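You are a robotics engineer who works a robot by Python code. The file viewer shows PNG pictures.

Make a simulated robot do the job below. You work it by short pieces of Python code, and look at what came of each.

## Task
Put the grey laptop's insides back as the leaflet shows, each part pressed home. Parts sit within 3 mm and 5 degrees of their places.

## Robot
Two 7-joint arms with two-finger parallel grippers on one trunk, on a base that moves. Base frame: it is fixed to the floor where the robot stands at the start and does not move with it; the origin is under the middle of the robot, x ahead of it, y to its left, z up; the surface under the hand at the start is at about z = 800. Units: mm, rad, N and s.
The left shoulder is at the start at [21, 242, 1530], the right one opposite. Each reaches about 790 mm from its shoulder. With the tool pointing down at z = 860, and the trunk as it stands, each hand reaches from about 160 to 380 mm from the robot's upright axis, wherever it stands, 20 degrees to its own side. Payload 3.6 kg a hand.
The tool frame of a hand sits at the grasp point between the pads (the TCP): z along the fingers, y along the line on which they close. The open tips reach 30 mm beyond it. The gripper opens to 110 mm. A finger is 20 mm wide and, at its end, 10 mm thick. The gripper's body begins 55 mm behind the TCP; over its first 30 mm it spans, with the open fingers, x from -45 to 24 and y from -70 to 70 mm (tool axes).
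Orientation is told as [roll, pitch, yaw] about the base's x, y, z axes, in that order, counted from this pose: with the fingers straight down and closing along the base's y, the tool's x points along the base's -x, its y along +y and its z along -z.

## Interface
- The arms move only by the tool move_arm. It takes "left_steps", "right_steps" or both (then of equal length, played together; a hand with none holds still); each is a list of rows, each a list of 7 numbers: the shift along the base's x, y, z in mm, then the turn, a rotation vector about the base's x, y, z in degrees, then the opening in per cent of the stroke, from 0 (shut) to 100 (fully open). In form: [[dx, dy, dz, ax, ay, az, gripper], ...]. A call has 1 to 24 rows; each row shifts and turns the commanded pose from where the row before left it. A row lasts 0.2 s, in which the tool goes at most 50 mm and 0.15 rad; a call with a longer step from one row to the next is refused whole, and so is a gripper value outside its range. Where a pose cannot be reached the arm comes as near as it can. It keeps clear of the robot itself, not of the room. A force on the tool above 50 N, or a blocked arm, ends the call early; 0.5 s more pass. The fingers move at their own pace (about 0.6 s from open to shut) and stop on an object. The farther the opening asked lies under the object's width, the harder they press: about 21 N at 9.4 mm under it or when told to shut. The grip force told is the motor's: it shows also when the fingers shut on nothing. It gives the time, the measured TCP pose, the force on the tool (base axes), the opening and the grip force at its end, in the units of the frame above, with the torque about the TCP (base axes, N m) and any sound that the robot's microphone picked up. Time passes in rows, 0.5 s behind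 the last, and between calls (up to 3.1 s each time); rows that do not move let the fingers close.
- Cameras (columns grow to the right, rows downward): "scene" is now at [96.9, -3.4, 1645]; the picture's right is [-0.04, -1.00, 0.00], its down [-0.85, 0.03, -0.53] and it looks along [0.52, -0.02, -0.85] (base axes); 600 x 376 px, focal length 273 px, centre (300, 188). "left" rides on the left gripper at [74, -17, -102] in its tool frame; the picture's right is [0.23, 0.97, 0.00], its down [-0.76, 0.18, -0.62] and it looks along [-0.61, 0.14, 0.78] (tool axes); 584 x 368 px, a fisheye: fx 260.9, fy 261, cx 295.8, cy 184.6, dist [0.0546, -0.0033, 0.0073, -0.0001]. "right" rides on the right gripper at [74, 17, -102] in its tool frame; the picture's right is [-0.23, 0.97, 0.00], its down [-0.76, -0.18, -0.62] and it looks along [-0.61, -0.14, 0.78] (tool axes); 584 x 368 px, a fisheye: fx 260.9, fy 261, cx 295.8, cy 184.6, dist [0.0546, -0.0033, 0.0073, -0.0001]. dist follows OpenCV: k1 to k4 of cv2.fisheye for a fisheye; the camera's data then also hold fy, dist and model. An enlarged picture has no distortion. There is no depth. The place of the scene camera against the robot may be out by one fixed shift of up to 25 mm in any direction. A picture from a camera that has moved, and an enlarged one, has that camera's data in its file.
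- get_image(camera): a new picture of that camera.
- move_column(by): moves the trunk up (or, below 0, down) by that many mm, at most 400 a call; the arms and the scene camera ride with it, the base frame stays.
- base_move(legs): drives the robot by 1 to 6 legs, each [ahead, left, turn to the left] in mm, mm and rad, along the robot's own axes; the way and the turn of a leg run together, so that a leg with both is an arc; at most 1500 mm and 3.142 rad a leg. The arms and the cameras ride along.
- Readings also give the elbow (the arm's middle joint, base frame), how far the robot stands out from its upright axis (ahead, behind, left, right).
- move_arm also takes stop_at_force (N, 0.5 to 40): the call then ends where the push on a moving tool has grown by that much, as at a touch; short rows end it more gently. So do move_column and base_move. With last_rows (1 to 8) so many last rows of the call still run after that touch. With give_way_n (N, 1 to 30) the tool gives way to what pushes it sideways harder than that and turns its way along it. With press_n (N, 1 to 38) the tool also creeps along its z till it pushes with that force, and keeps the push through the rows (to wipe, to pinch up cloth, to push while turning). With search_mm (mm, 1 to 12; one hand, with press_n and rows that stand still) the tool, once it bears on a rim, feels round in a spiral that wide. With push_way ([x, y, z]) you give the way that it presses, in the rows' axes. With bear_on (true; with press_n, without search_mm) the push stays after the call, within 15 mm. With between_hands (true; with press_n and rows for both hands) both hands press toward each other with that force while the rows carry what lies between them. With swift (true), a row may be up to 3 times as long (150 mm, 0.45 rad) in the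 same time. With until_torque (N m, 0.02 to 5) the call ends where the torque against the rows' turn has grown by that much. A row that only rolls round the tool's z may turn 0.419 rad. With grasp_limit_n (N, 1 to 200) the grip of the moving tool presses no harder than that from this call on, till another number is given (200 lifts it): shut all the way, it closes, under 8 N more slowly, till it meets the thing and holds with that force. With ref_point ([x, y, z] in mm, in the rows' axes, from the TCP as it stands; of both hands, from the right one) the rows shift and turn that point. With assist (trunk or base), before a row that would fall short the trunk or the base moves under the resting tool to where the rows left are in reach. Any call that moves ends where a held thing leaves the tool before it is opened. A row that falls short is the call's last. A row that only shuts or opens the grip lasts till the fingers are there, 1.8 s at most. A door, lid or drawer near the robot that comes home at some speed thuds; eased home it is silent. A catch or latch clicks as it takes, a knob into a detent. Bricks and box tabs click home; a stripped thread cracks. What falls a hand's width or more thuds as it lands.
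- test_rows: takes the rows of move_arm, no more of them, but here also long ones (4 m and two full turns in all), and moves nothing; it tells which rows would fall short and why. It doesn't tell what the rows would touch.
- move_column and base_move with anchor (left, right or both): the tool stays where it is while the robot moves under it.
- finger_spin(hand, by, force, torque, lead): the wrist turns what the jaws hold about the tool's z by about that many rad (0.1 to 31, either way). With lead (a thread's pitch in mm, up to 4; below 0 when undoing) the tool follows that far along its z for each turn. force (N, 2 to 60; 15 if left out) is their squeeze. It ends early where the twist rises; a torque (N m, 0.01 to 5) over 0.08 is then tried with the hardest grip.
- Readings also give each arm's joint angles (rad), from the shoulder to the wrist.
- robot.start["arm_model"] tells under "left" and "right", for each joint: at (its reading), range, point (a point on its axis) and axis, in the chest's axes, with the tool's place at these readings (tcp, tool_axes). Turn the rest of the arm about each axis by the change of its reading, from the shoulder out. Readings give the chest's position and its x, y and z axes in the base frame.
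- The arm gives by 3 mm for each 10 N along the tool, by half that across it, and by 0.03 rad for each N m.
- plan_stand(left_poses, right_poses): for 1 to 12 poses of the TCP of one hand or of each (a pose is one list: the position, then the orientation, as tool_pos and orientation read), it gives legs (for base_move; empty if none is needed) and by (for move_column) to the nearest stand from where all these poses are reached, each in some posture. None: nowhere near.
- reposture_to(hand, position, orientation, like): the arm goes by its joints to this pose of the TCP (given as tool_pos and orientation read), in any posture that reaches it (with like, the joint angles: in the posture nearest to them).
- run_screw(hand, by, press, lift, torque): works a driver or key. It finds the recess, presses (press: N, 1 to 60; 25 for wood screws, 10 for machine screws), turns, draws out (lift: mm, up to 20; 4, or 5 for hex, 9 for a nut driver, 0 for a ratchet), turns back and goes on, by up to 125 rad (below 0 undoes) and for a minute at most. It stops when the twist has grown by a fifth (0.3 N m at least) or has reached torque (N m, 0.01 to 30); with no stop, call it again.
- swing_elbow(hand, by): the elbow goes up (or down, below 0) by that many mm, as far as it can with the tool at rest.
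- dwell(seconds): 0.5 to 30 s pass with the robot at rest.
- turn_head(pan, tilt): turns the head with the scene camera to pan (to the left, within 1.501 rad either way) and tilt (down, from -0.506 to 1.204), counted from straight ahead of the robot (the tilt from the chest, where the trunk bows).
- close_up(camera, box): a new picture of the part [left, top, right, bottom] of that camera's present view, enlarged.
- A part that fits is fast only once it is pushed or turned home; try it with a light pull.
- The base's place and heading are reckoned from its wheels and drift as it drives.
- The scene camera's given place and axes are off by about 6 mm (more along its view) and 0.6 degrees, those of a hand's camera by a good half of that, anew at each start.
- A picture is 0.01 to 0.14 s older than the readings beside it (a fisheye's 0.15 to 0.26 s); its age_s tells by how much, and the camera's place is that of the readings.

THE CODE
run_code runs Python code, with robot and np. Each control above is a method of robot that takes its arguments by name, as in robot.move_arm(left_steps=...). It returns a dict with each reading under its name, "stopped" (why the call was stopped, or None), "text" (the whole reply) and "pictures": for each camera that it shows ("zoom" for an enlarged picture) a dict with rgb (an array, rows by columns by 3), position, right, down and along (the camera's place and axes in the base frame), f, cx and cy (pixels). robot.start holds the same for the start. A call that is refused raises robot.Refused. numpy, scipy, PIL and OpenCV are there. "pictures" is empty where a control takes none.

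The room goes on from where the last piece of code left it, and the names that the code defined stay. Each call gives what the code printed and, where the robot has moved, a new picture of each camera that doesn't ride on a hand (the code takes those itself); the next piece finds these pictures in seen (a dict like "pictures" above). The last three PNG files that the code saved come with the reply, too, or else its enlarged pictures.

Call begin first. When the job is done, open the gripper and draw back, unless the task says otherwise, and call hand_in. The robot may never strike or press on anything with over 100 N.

Request:
begin()

```text
The code runs in /workdir/runs/start0.
time_s: 0.0
left_tool_pos: [399.4, 101.9, 1069.8]
left_orientation: [-0.001, -0.001, 0.001]
left_wrist_force: [-0.2, -0.1, -0.8]
left_ft_torque: [0.03, 0.01, 0.0]
left_opening: 109.8
left_grasp_force: 0.1
left_joint angles: [0.258, -0.117, -0.316, 1.468, 0.73, -2.173, 1.089]
left_elbow: [126.3, 196.5, 1238.2]
right_tool_pos: [455.2, -285.7, 1145.8]
right_orientation: [0.0, 0.002, 0.0]
right_wrist_force: [0.4, -0.2, -0.8]
right_ft_torque: [0.01, 0.02, -0.01]
right_opening: 110.0
right_grasp_force: 0.0
right_joint angles: [0.473, -0.152, 0.318, 1.51, 1.897, 2.463, 1.864]
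right_elbow: [185.9, -203.7, 1267.6]
trunk travel left (down, up): [-643.0, 120.0]
robot x, y, heading: [-0.4, 2.3, -0.003]
stands out: [509.0, 280.0, 301.0, 354.0]
chest position: [2.2, -0.8, 1530.0]
chest axes: [[1.0, 0.0, -0.0037], [0.0, 1.0, 0.0001], [0.0037, -0.0001, 1.0]]
head pan, tilt: [-0.04, 1.018]
at 0 s; pictures: scene
```

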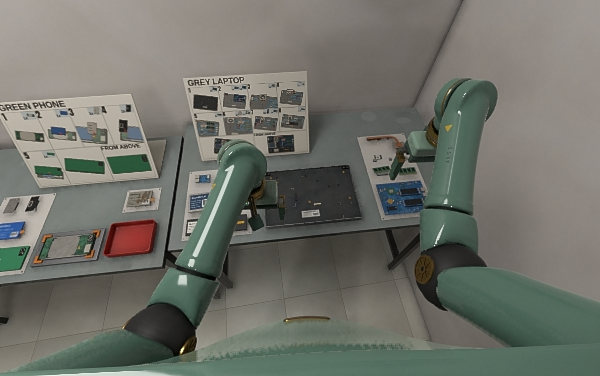

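```python
print(robot.start.keys())
print(robot.start['arm_model'])
from PIL import Image
def save(p,name):
    Image.fromarray(np.asarray(p['rgb']).astype(np.uint8)).save(name)
r=robot.close_up(camera='scene',box=[175,65,325,165])
print(r['text'])
z=r['pictures']['zoom']; print({k:v for k,v in z.items() if k!='rgb'}, z['rgb'].shape)
save(z,'a.png')
r=robot.get_image(camera='left'); save(r['pictures']['left'],'b.png')
print({k:v for k,v in r['pictures']['left'].items() if k!='rgb'})
r=robot.get_image(camera='right'); save(r['pictures']['right'],'c.png')
```

```text
dict_keys(['stopped', 'text', 'time_s', 'left_tool_pos', 'left_orientation', 'left_wrist_force', 'left_ft_torque', 'left_opening', 'left_grasp_force', 'left_joint angles', 'left_elbow', 'right_tool_pos', 'right_orientation', 'right_wrist_force', 'right_ft_torque', 'right_opening', 'right_grasp_force', 'right_joint angles', 'right_elbow', 'trunk travel left (down, up)', 'robot x, y, heading', 'stands out', 'chest position', 'chest axes', 'head pan, tilt', 'pictures', 'arm_model'])
{'left': {'at': [0.25761, -0.11729, -0.31608, 1.46817, 0.73007, -2.17259, 1.08996], 'range': [[-1.15192, 2.96706], [-0.40143, 2.56563], [-2.56563, 2.56563], [0.03491, 2.51327], [-2.86234, 2.86234], [-2.86234, 2.86234], [-3.00197, 3.00197]], 'point': [[19.5, 173.8, 0.2], [19.5, 241.8, 0.2], [43.2, 230.8, -89.6], [125.1, 196.3, -291.3], [215.5, 164.4, -303.5], [397.8, 101.9, -268.7], [398.0, 101.9, -323.7]], 'axis': [[0.0, -1.0, 0.0001], [0.9669, 0.0, 0.2552], [-0.2534, 0.117, 0.9602], [-0.3289, -0.9439, 0.0282], [-0.9309, 0.3191, -0.1779], [-0.7696, -0.4005, 0.4973], [-0.0038, 0.0, 1.0]], 'slides': [False, False, False, False, False, False, False], 'tcp': [398.5, 101.9, -458.7], 'tool_axes': [[-1.0, 0.0, -0.0038], [0.0, 1.0, 0.0], [0.0038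, 0.0, -1.0]]}, 'right': {'at': [0.47229, -0.15237, 0.31713, 1.51041, 1.8963, 2.46214, 1.86401], 'range': [[-1.15192, 2.96706], [-0.40143, 2.56563], [-2.56563, 2.56563], [0.03491, 2.51327], [-2.86234, 2.86234], [-2.86234, 2.86234], [-3.00197, 3.00197]], 'point': [[19.5, -173.6, 0.3], [19.5, -241.6, 0.3], [61.6, -227.4, -82.1], [185.1, -203.3, -262.9], [279.0, -225.8, -258.2], [453.9, -284.2, -192.3], [454.1, -284.2, -247.3]], 'axis': [[0.0, -1.0, 0.0001], [-0.8904, 0.0, -0.4552], [0.4499, 0.1518, -0.8801], [-0.212, -0.9391, -0.2704], [0.8931, -0.2984, 0.3365], [0.8309, 0.2504, -0.4969], [0.0039, 0.0003, -1.0]], 'slides': [False, False, False, False, False, False, False], 'tcp': [454.7, -284.2, -382.3], 'tool_axes': [[-1.0, 0.0, -0.0039], [0.0, 1.0, 0.0003], [0.0039, 0.0003, -1.0]]}}
3.76 times; it has an f, cx and cy of its own
{'position': array([  96.9,   -3.4, 1645. ]), 'right': array([-0.0398, -0.9992,  0.    ]), 'down': array([-0.8503,  0.0339, -0.5253]), 'along': array([ 0.5249, -0.0209, -0.8509]), 'f': 1024.8, 'cx': 488.0, 'cy': 462.5, 'age_s': 0.035} (376, 600, 3)
{'position': array([ 326.6,   84.2, 1172.3]), 'right': array([-2.273e-01,  9.739e-01,  7.000e-04]), 'down': array([0.7614, 0.1772, 0.6236]), 'along': array([ 0.6072,  0.1423, -0.7817]), 'f': 260.9, 'cx': 295.8, 'cy': 184.6, 'fy': 261.0, 'dist': array([ 0.0546, -0.0033,  0.0073, -0.0001]), 'model': 'fisheye', 'age_s': 0.227}
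at 0 s; pictures: a.png, b.png, c.png
```

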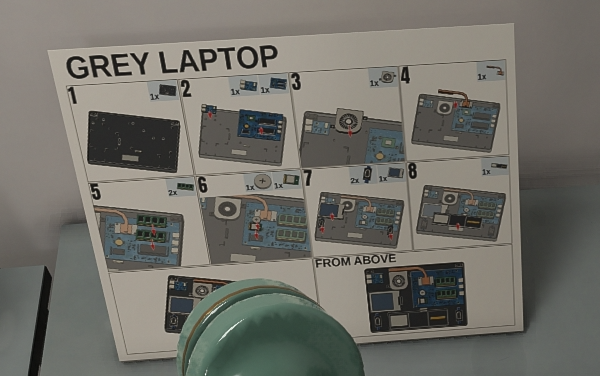

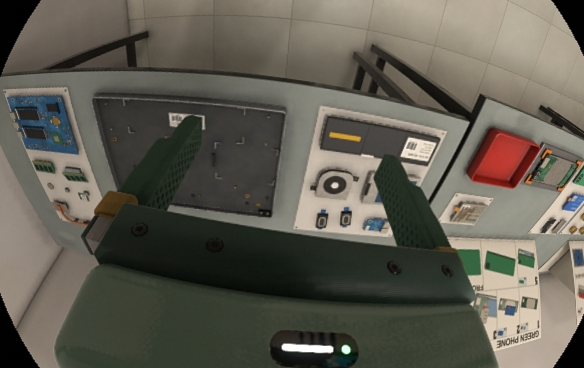

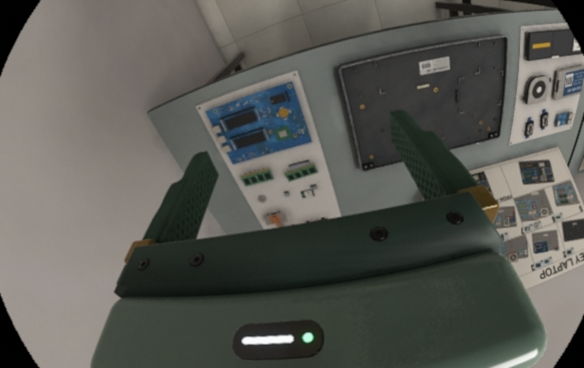

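```python
import cv2
from scipy.spatial.transform import Rotation as Rot
def ray(p,u,v):
    if p.get('model')=='fisheye':
        K=np.array([[p['f'],0,p['cx']],[0,p['fy'],p['cy']],[0,0,1.]])
        x,y=cv2.fisheye.undistortPoints(np.array([[[u,v]]],float),K,np.array(p['dist'],float))[0,0]
    else:
        x,y=(u-p['cx'])/p['f'],(v-p['cy'])/p['f']
    d=x*np.array(p['right'])+y*np.array(p['down'])+np.array(p['along'])
    return d/np.linalg.norm(d)
def hit(p,u,v,z=800):
    d=ray(p,u,v);o=np.array(p['position'])
    return o+d*(z-o[2])/d[2]
def proj(p,P):
    P=np.atleast_2d(np.array(P,float))-np.array(p['position'])
    X=np.stack([P@np.array(p['right']),P@np.array(p['down']),P@np.array(p['along'])],1)
    if p.get('model')=='fisheye':
        r=np.hypot(X[:,0],X[:,1])+1e-12; th=np.arctan2(r,X[:,2]);k=p['dist']
        td=th*(1+k[0]*th**2+k[1]*th**4+k[2]*th**6+k[3]*th**8)
        return np.stack([p['cx']+p['f']*td*X[:,0]/r,p['cy']+p['fy']*td*X[:,1]/r],1)
    return np.stack([p['cx']+p['f']*X[:,0]/X[:,2],p['cy']+p['f']*X[:,1]/X[:,2]],1)
s=robot.start['pictures']['scene']
for n,(u,v) in dict(lap1=(265,171),lap2=(349,165),lap3=(362,218),lap4=(266,227),leafL=(202,161),leafR=(309,153),tabF=(300,236),mb=(402,197),hp=(385,140),matL=(183,240)).items():
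    print(n,hit(s,u,v).round())
def zoom(cam,box):
    return robot.close_up(camera=cam,box=[int(round(b)) for b in box])['pictures']['zoom']
z1=zoom('scene',[183,72,263,122]);z2=zoom('scene',[240,72,320,122]);z3=zoom('scene',[240,108,320,158])
for z,n in ((z1,'a'),(z2,'b'),(z3,'c')):
    Image.fromarray(z['rgb']).resize((1200,752),Image.LANCZOS).save(n+'.png')
```

```text
lap1 [699. 105. 800.]
lap2 [ 714. -216.  800.]
lap3 [ 490. -231.  800.]
lap4 [469.  96. 800.]
leafL [756. 351. 800.]
leafR [779. -66. 800.]
tabF [433. -17. 800.]
mb [ 566. -387.  800.]
hp [ 835. -380.  800.]
matL [434. 365. 800.]
at 0 s; pictures: a.png, b.png, c.png
```

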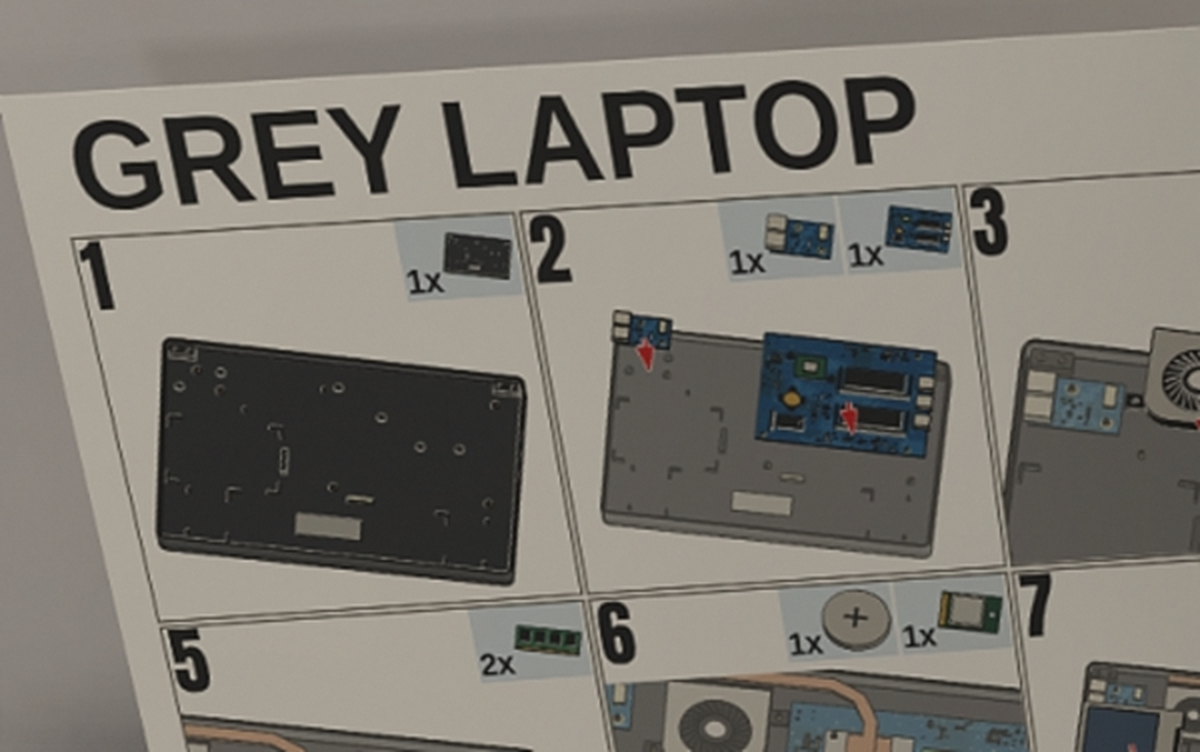

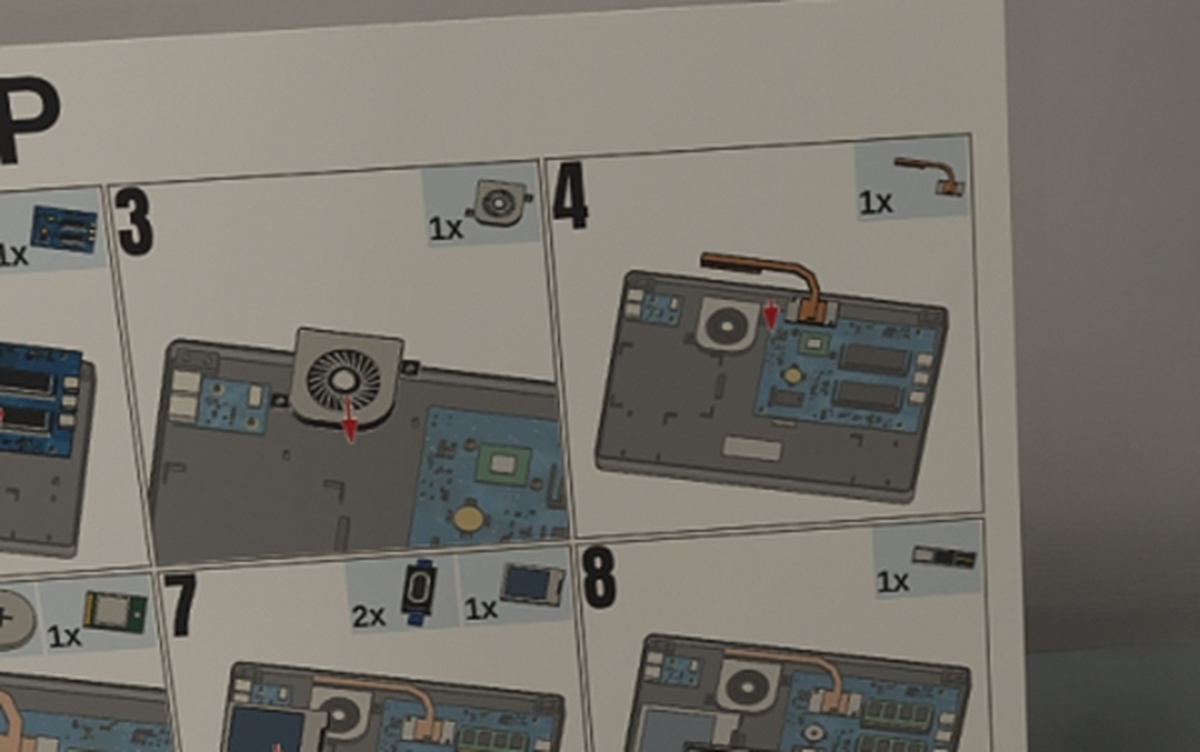

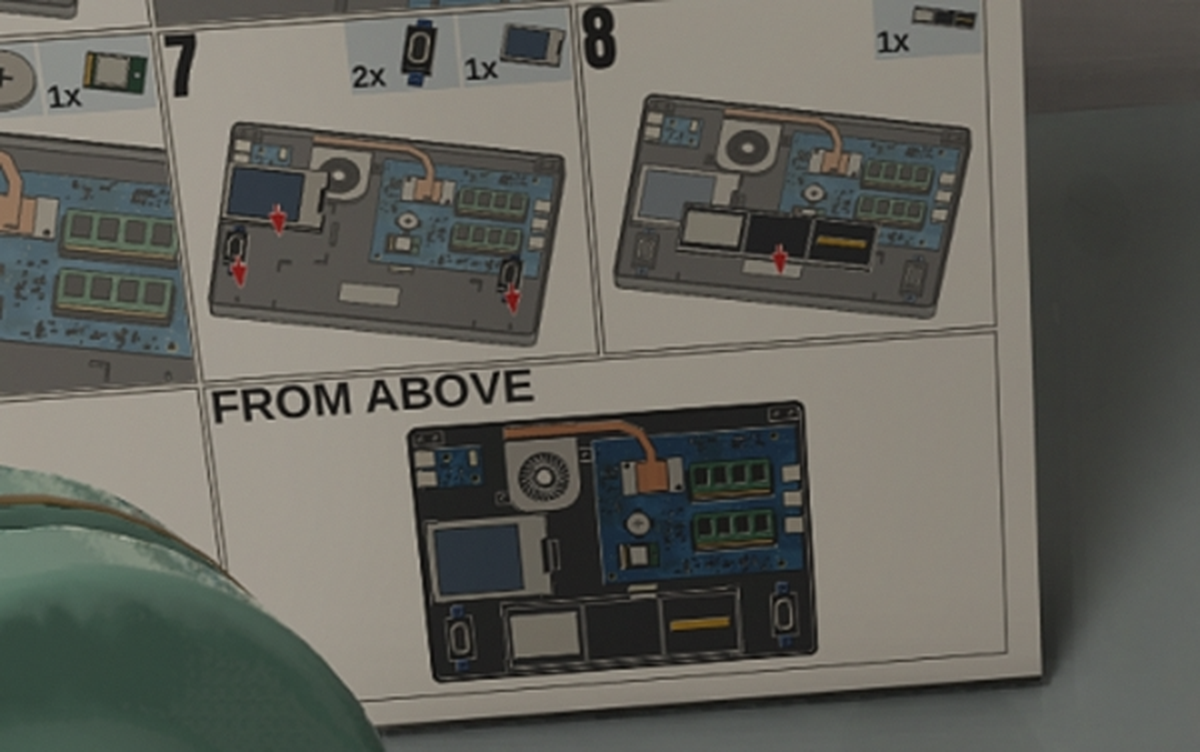

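```python
st=dict(robot.start)
def upd(r):
    global st
    for k,v in r.items():
        if k not in('pictures',): st[k]=v
    return r
R0=np.diag([-1.,1.,-1.])
def Rof(o): return Rot.from_euler('xyz',o).as_matrix()@R0
def pose(h): return np.array(st[h+'_tool_pos'],float),np.array(st[h+'_orientation'],float)
print(robot.test_rows(left_steps=[[-60,280,170,0,0,0,100]],right_steps=[[-100,-100,100,0,0,0,100]])['text'])
```

```text
every row is in reach
at 0 s; pictures: scene
```

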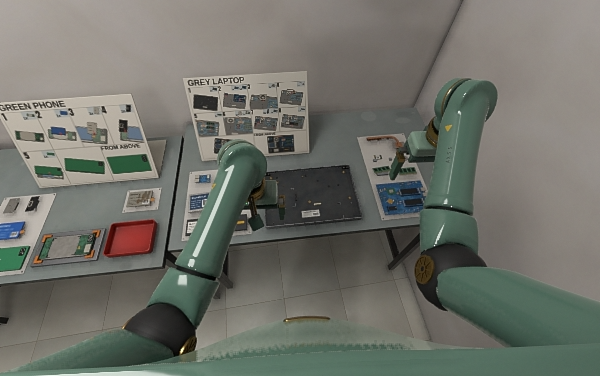

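```python
for n,(u,v,z) in dict(tabBR=(413,107,800),tabFR=(425,223,800),wallfloor=(436,340,0),wallfloor2=(405,270,0),backwall=(380,107,800)).items():
    print(n,hit(s,u,v,z).round())
n=8
r=upd(robot.move_arm(left_steps=[[-100/n,280/n,130/n,0,0,0,100]]*n,right_steps=[[-140/n,0,54/n,0,0,0,100]]*n))
print(r['text'])
```

```text
tabBR [1022. -545.  800.]
tabFR [ 463. -440.  800.]
wallfloor [ 141. -723.    0.]
wallfloor2 [ 511. -648.    0.]
backwall [1028. -398.  800.]
time_s: 3.9
left_tool_pos: [297.3, 381.7, 1197.8]
left_orientation: [-0.001, -0.001, 0.001]
left_wrist_force: [-0.1, 0.4, -0.1]
left_ft_torque: [0.02, -0.04, -0.03]
left_opening: 109.8
left_grasp_force: 0.2
left_joint angles: [-0.024, 1.168, -0.243, 2.138, 1.705, -1.915, 1.229]
left_elbow: [45.6, 527.7, 1400.7]
right_tool_pos: [315.5, -284.5, 1200.5]
right_orientation: [0.0, 0.002, 0.0]
right_wrist_force: [-0.5, -0.2, 0.1]
right_ft_torque: [0.02, 0.03, 0.0]
right_opening: 110.0
right_grasp_force: 0.0
right_joint angles: [0.126, 0.592, -0.22, 2.185, 2.527, 2.88, 2.391]
right_elbow: [81.8, -409.2, 1271.5]
left joints allow a turn about the tool's z of: [4.538, -1.745]
right joints allow a turn about the tool's z of: [0.524, -5.585]
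trunk travel left (down, up): [-643.0, 120.0]
robot x, y, heading: [-0.4, 2.3, -0.003]
stands out: [375.0, 280.0, 603.0, 484.0]
chest position: [1.5, 0.1, 1530.5]
chest axes: [[1.0, 0.0, -0.0037], [0.0, 1.0, 0.0], [0.0037, 0.0, 1.0]]
head pan, tilt: [-0.04, 1.018]
at 4 s; pictures: scene
```

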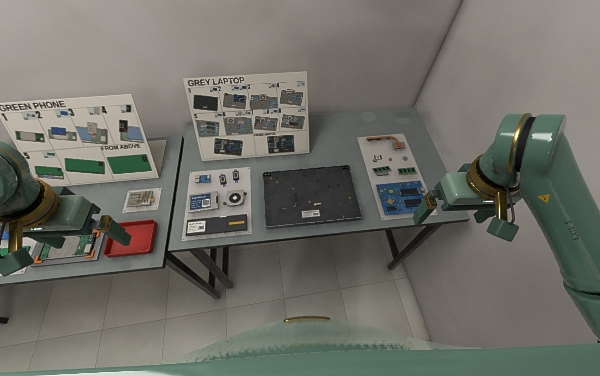

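```python
r=upd(robot.move_column(by=-220)); print(r['text'])
r=upd(robot.turn_head(pan=0,tilt=0.9))
s=robot.get_image(camera='scene')['pictures']['scene']
print({k:v for k,v in s.items() if k!='rgb'})
Image.fromarray(s['rgb']).resize((1200,752),Image.LANCZOS).save('a.png')
```

```text
time_s: 7.1
left_tool_pos: [298.8, 382.4, 979.4]
left_orientation: [-0.001, -0.001, 0.001]
left_wrist_force: [-0.3, 0.2, 0.4]
left_ft_torque: [0.02, -0.03, -0.02]
left_opening: 109.8
left_grasp_force: 0.0
left_joint angles: [0.239, 1.424, -0.618, 2.203, 1.649, -1.567, 1.203]
left_elbow: [74.4, 546.2, 1254.5]
right_tool_pos: [314.7, -284.6, 981.3]
right_orientation: [0.0, 0.002, 0.0]
right_wrist_force: [0.3, 0.5, -0.1]
right_ft_torque: [0.01, 0.02, 0.0]
right_opening: 110.0
right_grasp_force: 0.2
right_joint angles: [0.12, 0.618, -0.208, 2.258, 2.56, 2.862, 2.443]
right_elbow: [83.4, -417.4, 1056.0]
trunk travel left (down, up): [-423.0, 340.0]
robot x, y, heading: [-0.4, 2.3, -0.003]
stands out: [373.0, 280.0, 619.0, 491.0]
chest position: [21.0, -0.0, 1311.5]
chest axes: [[0.9983, 0.0, -0.059], [0.0, 1.0, -0.0002], [0.059, 0.0002, 0.9983]]
head pan, tilt: [-0.04, 1.018]
{'position': array([ 132.6,   -0. , 1436.2]), 'right': array([-1.4e-03, -1.0e+00,  1.0e-04]), 'down': array([-0.7836,  0.001 , -0.6213]), 'along': array([ 0.6213, -0.0009, -0.7836]), 'f': 272.6, 'cx': 300.0, 'cy': 188.0, 'age_s': 0.048}
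at 8 s; pictures: scene, a.png
```

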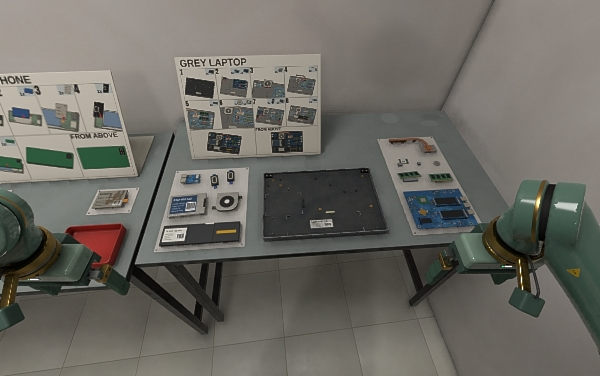

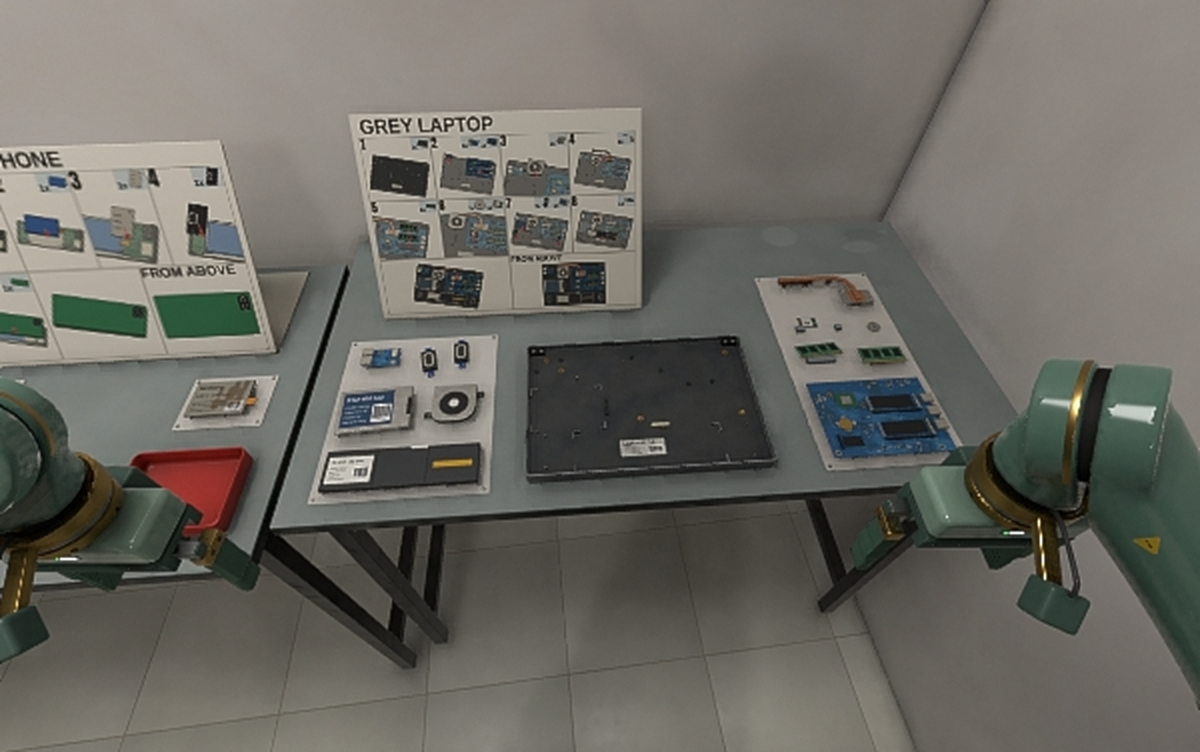

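```python
def big(p,name,k=2):
    im=Image.fromarray(np.asarray(p['rgb']).astype(np.uint8)); im.resize((int(im.width*k),int(im.height*k)),Image.LANCZOS).save(name)
zl=zoom('scene',[135,163,275,253]);zc=zoom('scene',[255,160,395,248]);zr=zoom('scene',[345,130,520,240])
big(zl,'a.png');big(zc,'b.png');big(zr,'c.png')
```

```text
at 8 s; pictures: a.png, b.png, c.png
```

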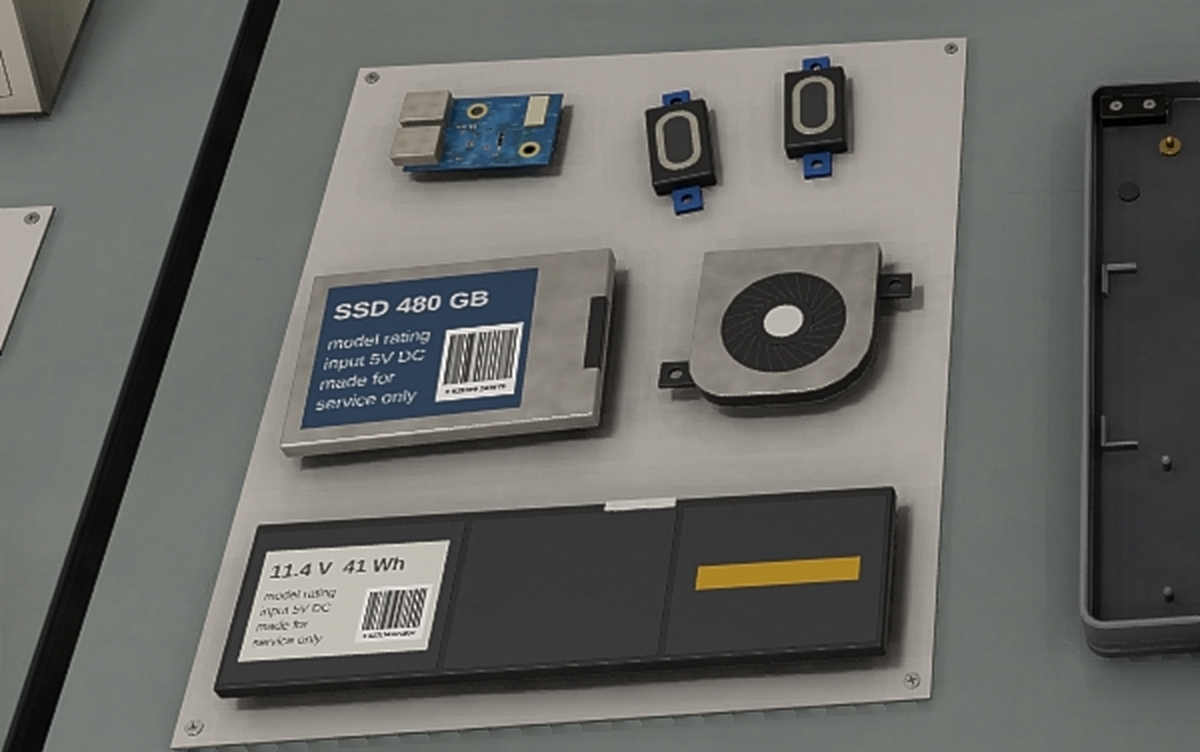

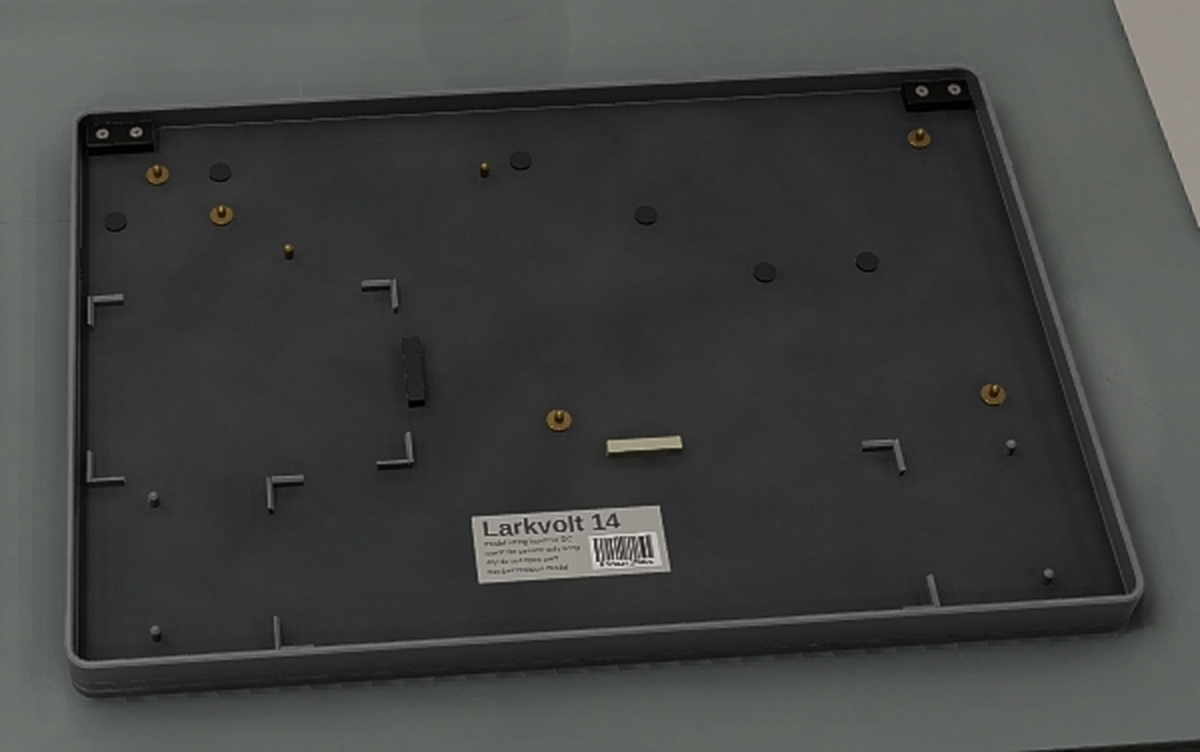

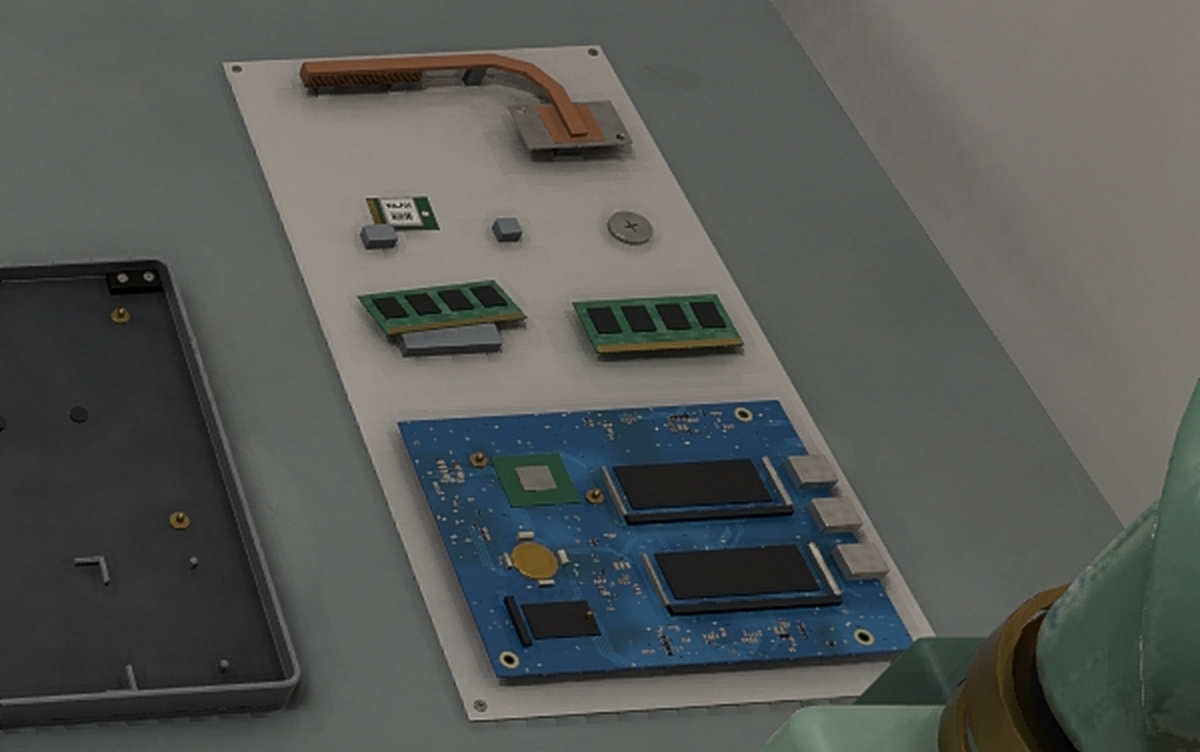

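```python
z1=zoom('scene',[180,93,260,133]);z2=zoom('scene',[250,122,322,160]);z3=zoom('scene',[188,122,260,160])
big(z1,'a.png');big(z2,'b.png');big(z3,'c.png')
```

```text
at 8 s; pictures: a.png, b.png, c.png
```

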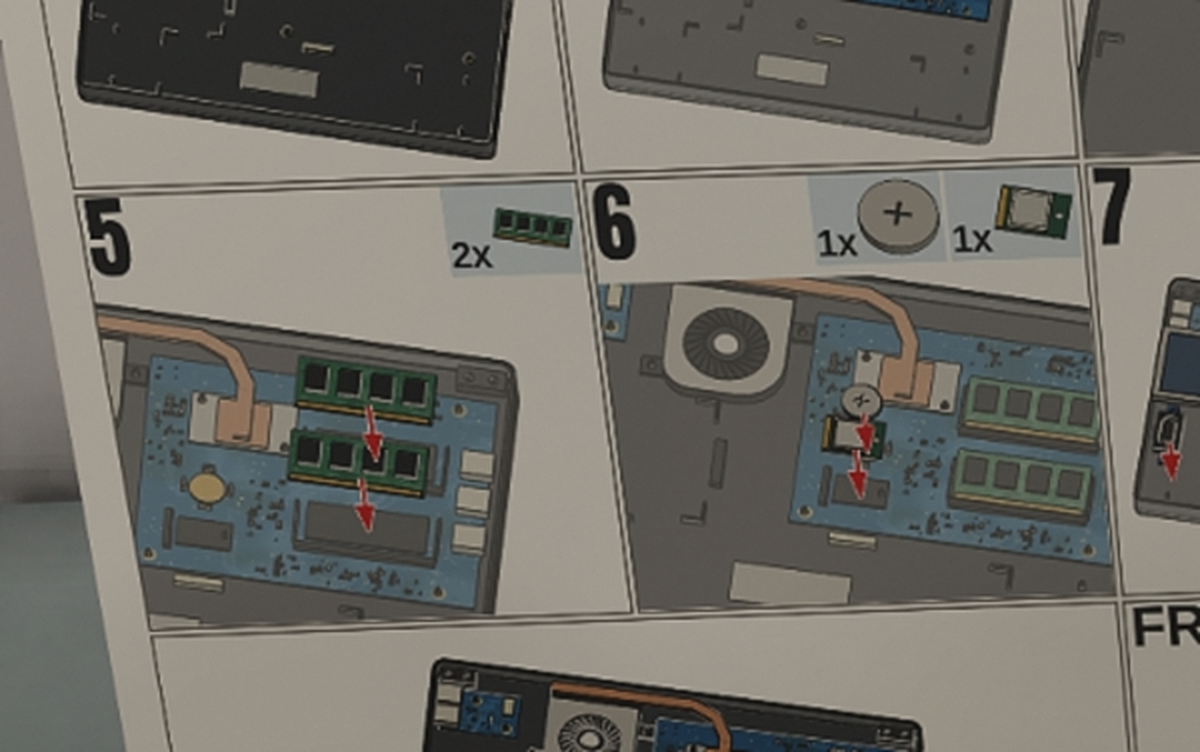

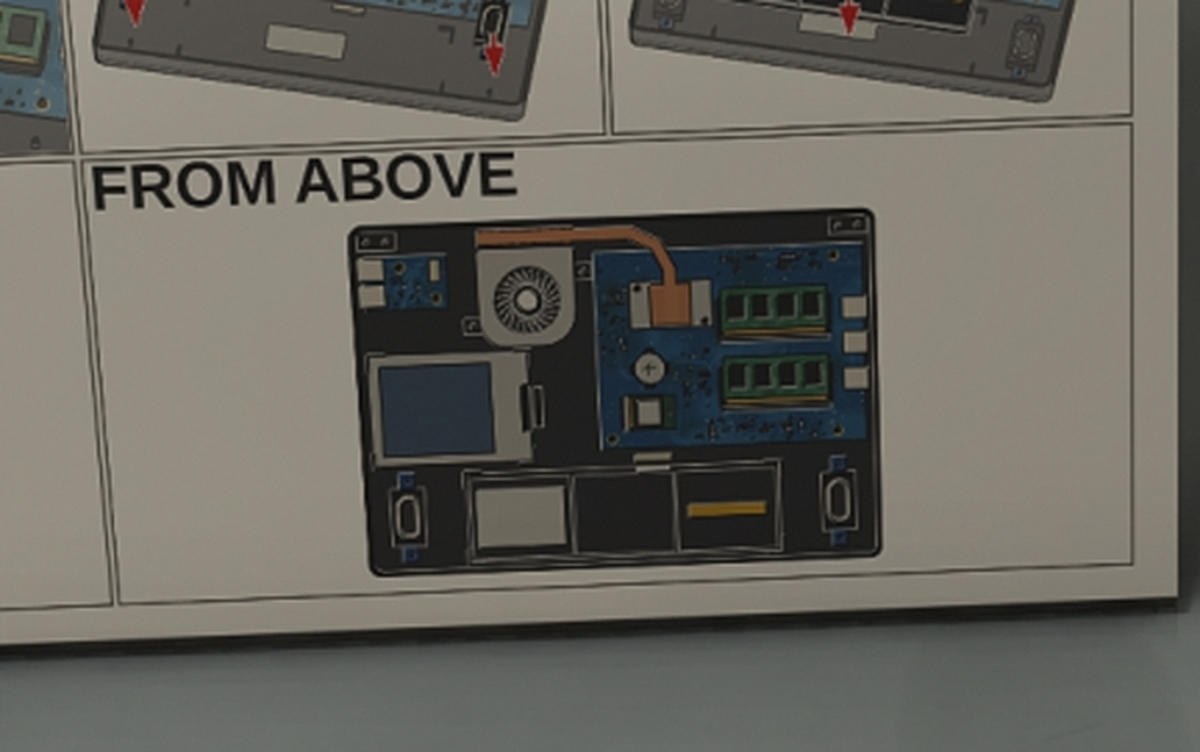

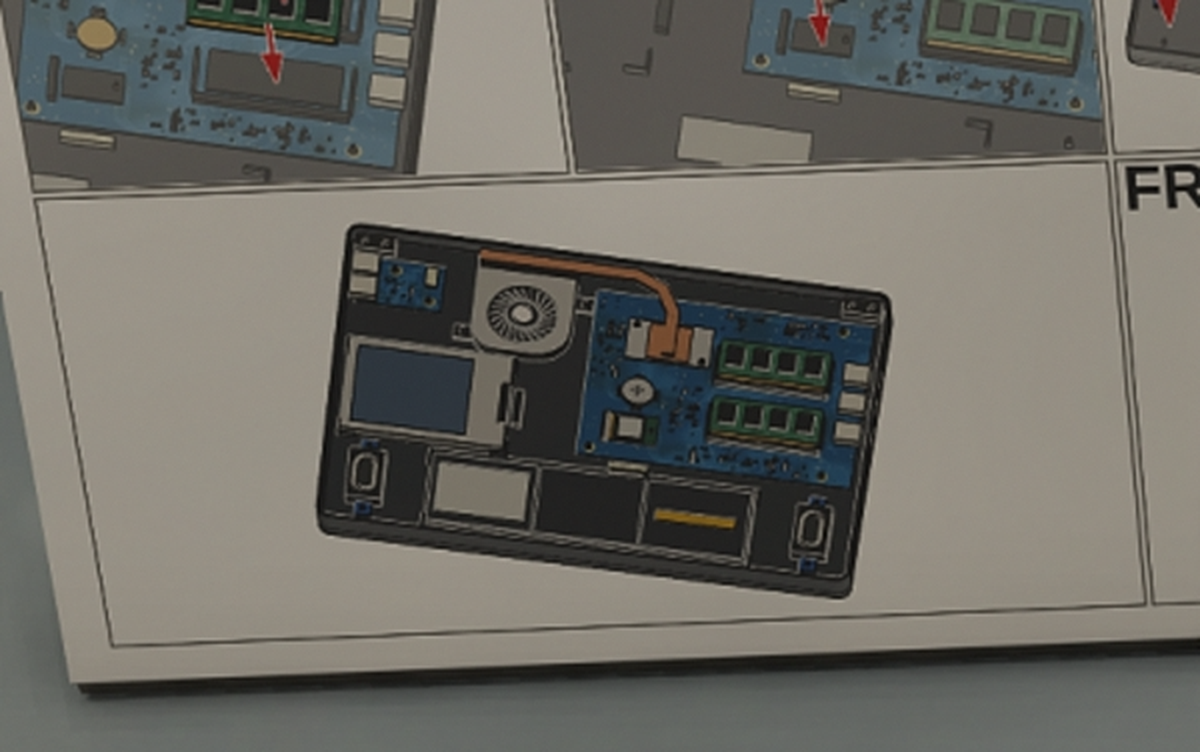

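```python
def H(p,u,v,z,k=2): return hit(p,u/k,v/k,z).round(1)
print('mb',[H(zr,*q,808) for q in [(398,422),(778,401),(925,655),(497,678)]])
print('mb holes',[H(zr,*q,808) for q in [(743,414),(863,637),(509,660)]])
print('lap pins',[H(zc,*q,808) for q in [(919,138),(993,394),(558,420),(157,175),(222,215),(289,255),(484,173)]])
print('lap rim',[H(zc,*q,820) for q in [(76,115),(975,68),(1143,595),(68,665)]])
print('hp',[H(zr,*q,812) for q in [(303,68),(480,60),(575,125)]])
print('ram',[H(zr,*q,808) for q in [(360,297),(497,280),(526,318),(385,335),(573,302),(718,295),(743,345),(597,352)]])
print('coin',H(zr,630,227,803),'wlan',H(zr,403,213,803))
print('usb',[H(zl,*q,808) for q in [(405,100),(563,94),(550,165),(402,170)]])
print('ssd',[H(zl,*q,812) for q in [(315,276),(612,249),(600,415),(281,445)]])
print('bat',[H(zl,*q,812) for q in [(258,524),(893,487),(885,645),(216,688)]])
print('fan',[H(zl,*q,812) for q in [(705,252),(879,243),(782,321),(895,286),(676,374)]])
print('spk',[H(zl,*q,808) for q in [(676,97),(688,200),(816,66),(818,165)]])
for n,(u,v,z) in dict(tabFL=(272,528,800),tabFR=(900,485,800),tabBR=(885,222,800),tabR=(1015,405,800),wallfloor=(915,750,0),wallfloor2=(858,600,0),leg1=(825,610,0),leg2=(440,640,0),leg3=(410,665,0),leafTL=(349,114,1000),leafBL=(385,318,800),leafBR=(641,309,800)).items():
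    print(n,H(s,u,v,z))
```

```text
mb [array([ 616.5, -300.3,  808. ]), array([ 627.7, -466.2,  808. ]), array([ 502.2, -477.7,  808. ]), array([ 492.3, -309. ,  808. ])]
mb holes [array([ 620.6, -448.6,  808. ]), array([ 510.3, -456.8,  808. ]), array([ 500.2, -315.8,  808. ])]
lap pins [array([ 676.5, -190.6,  808. ]), array([ 565.8, -199. ,  808. ]), array([555.8, -56.3, 808. ]), array([659.6,  80. , 808. ]), array([641.5,  56.3, 808. ]), array([623.8,  32.6, 808. ]), array([660.4, -35.1, 808. ])]
lap rim [array([677.2, 108.6, 820. ]), array([ 699.2, -211.8,  820. ]), array([ 484.1, -228.4,  820. ]), array([461.1,  93.4, 820. ])]
hp [array([ 835.5, -303.6,  812. ]), array([ 841.3, -393.1,  812. ]), array([ 794.5, -426.7,  812. ])]
ram [array([ 687.4, -299.9,  808. ]), array([ 697.6, -364.2,  808. ]), array([ 674.8, -371. ,  808. ]), array([ 665., -306.,  808.]), array([ 684.3, -394.8,  808. ]), array([ 688.4, -461.2,  808. ]), array([ 659. , -462.1,  808. ]), array([ 655.1, -396.7,  808. ])]
coin [ 735.2 -438.3  803. ] wlan [ 744.4 -334.3  803. ]
usb [array([682., 361., 808.]), array([684.8, 303.8, 808. ]), array([651.1, 300.9, 808. ]), array([648.8, 353.1, 808. ])]
ssd [array([598.7, 368. , 812. ]), array([610.2, 269. , 812. ]), array([542. , 258.4, 812. ]), array([530.6, 359. , 812. ])]
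bat [array([501.2, 357.4, 812. ]), array([514.5, 159.1, 812. ]), array([458.7, 154. , 812. ]), array([444.7, 352.6, 812. ])]
fan [array([608.8, 236.7, 812. ]), array([612.7, 177.2, 812. ]), array([579.6, 205.3, 812. ]), array([594.2, 169.2, 812. ]), array([558.1, 236.8, 812. ])]
spk [array([683.3, 262.1, 808. ]), array([635. , 248.5, 808. ]), array([698.5, 213.2, 808. ]), array([650.9, 205.1, 808. ])]
tabFL [401.  399.6 800. ]
tabFR [ 457.7 -386.1  800. ]
tabBR [1013.5 -548.2  800. ]
tabR [ 583.4 -593.7  800. ]
wallfloor [ 231.1 -686.2    0. ]
wallfloor2 [ 545.5 -654.9    0. ]
leg1 [ 521.5 -565.     0. ]
leg2 [453.4 388.1   0. ]
leg3 [399.  449.2   0. ]
leafTL [1030.5  412.8 1000. ]
leafBL [757.9 348.8 800. ]
leafBR [778.  -68.6 800. ]
at 8 s; pictures: none, as the robot has not moved
```

```python
Y=0.07
L=[[665,330,845,0,0,Y],[665,330,845,0,0,Y-1.57],[660,230,845,0,0,Y],[480,255,845,0,0,Y-1.57],[480,-60,845,0,0,Y-1.57],[650,70,845,0,0,Y-1.57],[650,0,845,0,0,Y],[500,70,845,0,0,Y]]
Rr=[[560,-400,845,0,0,Y],[560,-400,845,0,0,Y+1.57],[800,-420,845,0,0,Y],[840,-370,845,0,0,Y+1.57],[740,-335,845,0,0,Y+1.57],[660,-90,845,0,0,Y],[620,-160,845,0,0,Y+1.57],[510,-200,845,0,0,Y]]
r=robot.plan_stand(left_poses=L,right_poses=Rr); print(r['text'])
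r=robot.plan_stand(left_poses=L); print(r['text'])
r=robot.plan_stand(right_poses=Rr); print(r['text'])
robot.turn_head(pan=0,tilt=1.2)
```

```text
legs: [[225.0, -75.0, 0.0], [0.0, 0.0, 0.262]]
by: -100.0
legs: [[75.0, -75.0, 0.0]]
by: -300.0
legs: [[300.0, -75.0, 0.0], [0.0, 0.0, 0.524]]
by: 0.0
at 9 s; pictures: scene
```

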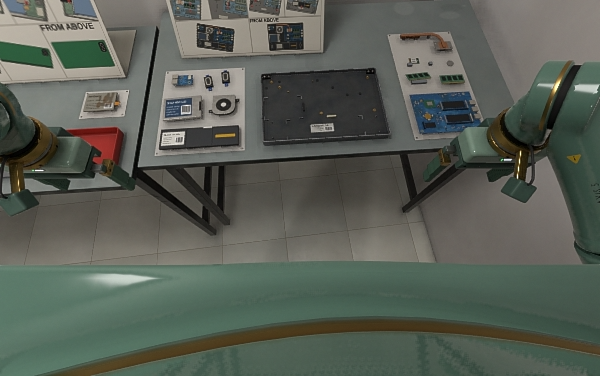

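```python
grip={'left':100,'right':100}
def rows_to(h,pos=None,ori=None,g=None,step=40,astep=0.13,n=None,d=None):
    p,o=pose(h)
    dp=np.zeros(3) if pos is None else np.array(pos,float)-p
    if d is not None: dp=np.array(d,float)
    rv=np.zeros(3) if ori is None else Rot.from_matrix(Rof(ori)@Rof(o).T).as_rotvec()
    if n is None: n=int(max(1,np.ceil(np.linalg.norm(dp)/step),np.ceil(np.linalg.norm(rv)/astep)))
    g=grip[h] if g is None else g
    return [list(dp/n)+list(np.degrees(rv)/n)+[g] for _ in range(n)]
def brief(h):
    return f"{h} pos {st[h+'_tool_pos']} ori {st[h+'_orientation']} F {st[h+'_wrist_force']} T {st[h+'_ft_torque']} open {st[h+'_opening']} gf {st[h+'_grasp_force']} elbow {st[h+'_elbow']}"
KNOWN=('time_s','left_','right_','trunk travel','robot x','stands out','chest','head pan','left joints allow','right joints allow')
def extra(r):
    return ' | '.join(l for l in r['text'].split('\n') if not l.startswith(KNOWN))
def mv(h,rows,quiet=False,**kw):
    r=None
    for i in range(0,len(rows),24):
        r=upd(robot.move_arm(**{h+'_steps':[[float(x) for x in q] for q in rows[i:i+24]]},**kw))
        grip[h]=rows[min(i+23,len(rows)-1)][6]
        e=extra(r)
        if e: print('  >>',e)
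        if r['stopped']: break
    if not quiet: print(brief(h))
    return r
def go(h,pos=None,ori=None,g=None,step=40,astep=0.13,d=None,n=None,quiet=False,**kw):
    return mv(h,rows_to(h,pos,ori,g,step,astep,n,d),quiet=quiet,**kw)
def tst(h,pos=None,ori=None):
    t=robot.test_rows(**{h+'_steps':[[float(x) for x in q] for q in rows_to(h,pos,ori,n=8)]})['text']; return t
print(tst('left',[150,400,980])); print(tst('right',[170,-360,980]))
```

```text
left hand would fall short: row 8 (row 8: joint 4 at its end (1 is at the shoulder); short by 10.0 mm and 0.0 rad; the last pose is in reach with the trunk moved by 50.0 mm; with assist the robot looks for a place from which the rows are in reach)
right hand would fall short: row 6, 7, 8 (row 6: joint 4 at its end (1 is at the shoulder); short by 7.0 mm and 0.0 rad; the last pose is in reach with the trunk moved by 50.0 mm; with assist the robot looks for a place from which the rows are in reach)
at 9 s; pictures: scene
```

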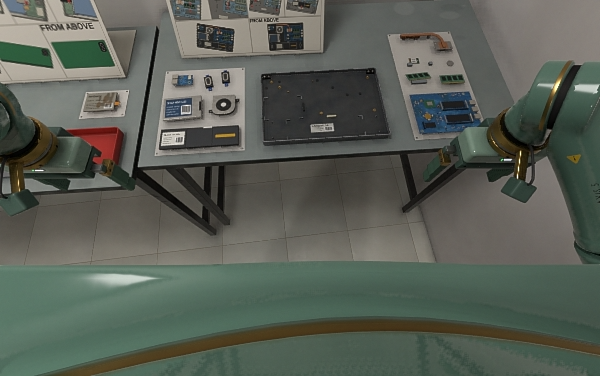

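```python
print(tst('left',[230,420,980],[0,0,-2.2]))
r=go('left',[230,420,980],[0,0,-2.2]);
r=go('right',[215,-330,950]); print(st['stands out'])
p=robot.get_image(camera='left')['pictures']['left']; big(p,'a.png')
p2=robot.get_image(camera='right')['pictures']['right']; big(p2,'b.png')
```

```text
every row is in reach
left pos [230.9, 420.2, 981.0] ori [0.001, 0.0, -2.203] F [-0.6, 0.2, 0.0] T [0.01, -0.03, -0.02] open 109.8 gf 0.0 elbow [60.7, 549.1, 1366.6]
right pos [213.3, -330.4, 949.5] ori [0.002, -0.004, 0.001] F [0.1, -0.1, -0.4] T [0.0, 0.02, 0.0] open 110.0 gf 0.1 elbow [-58.7, -384.5, 1046.1]
[293.0, 280.0, 620.0, 453.0]
at 15 s; pictures: scene, a.png, b.png
```

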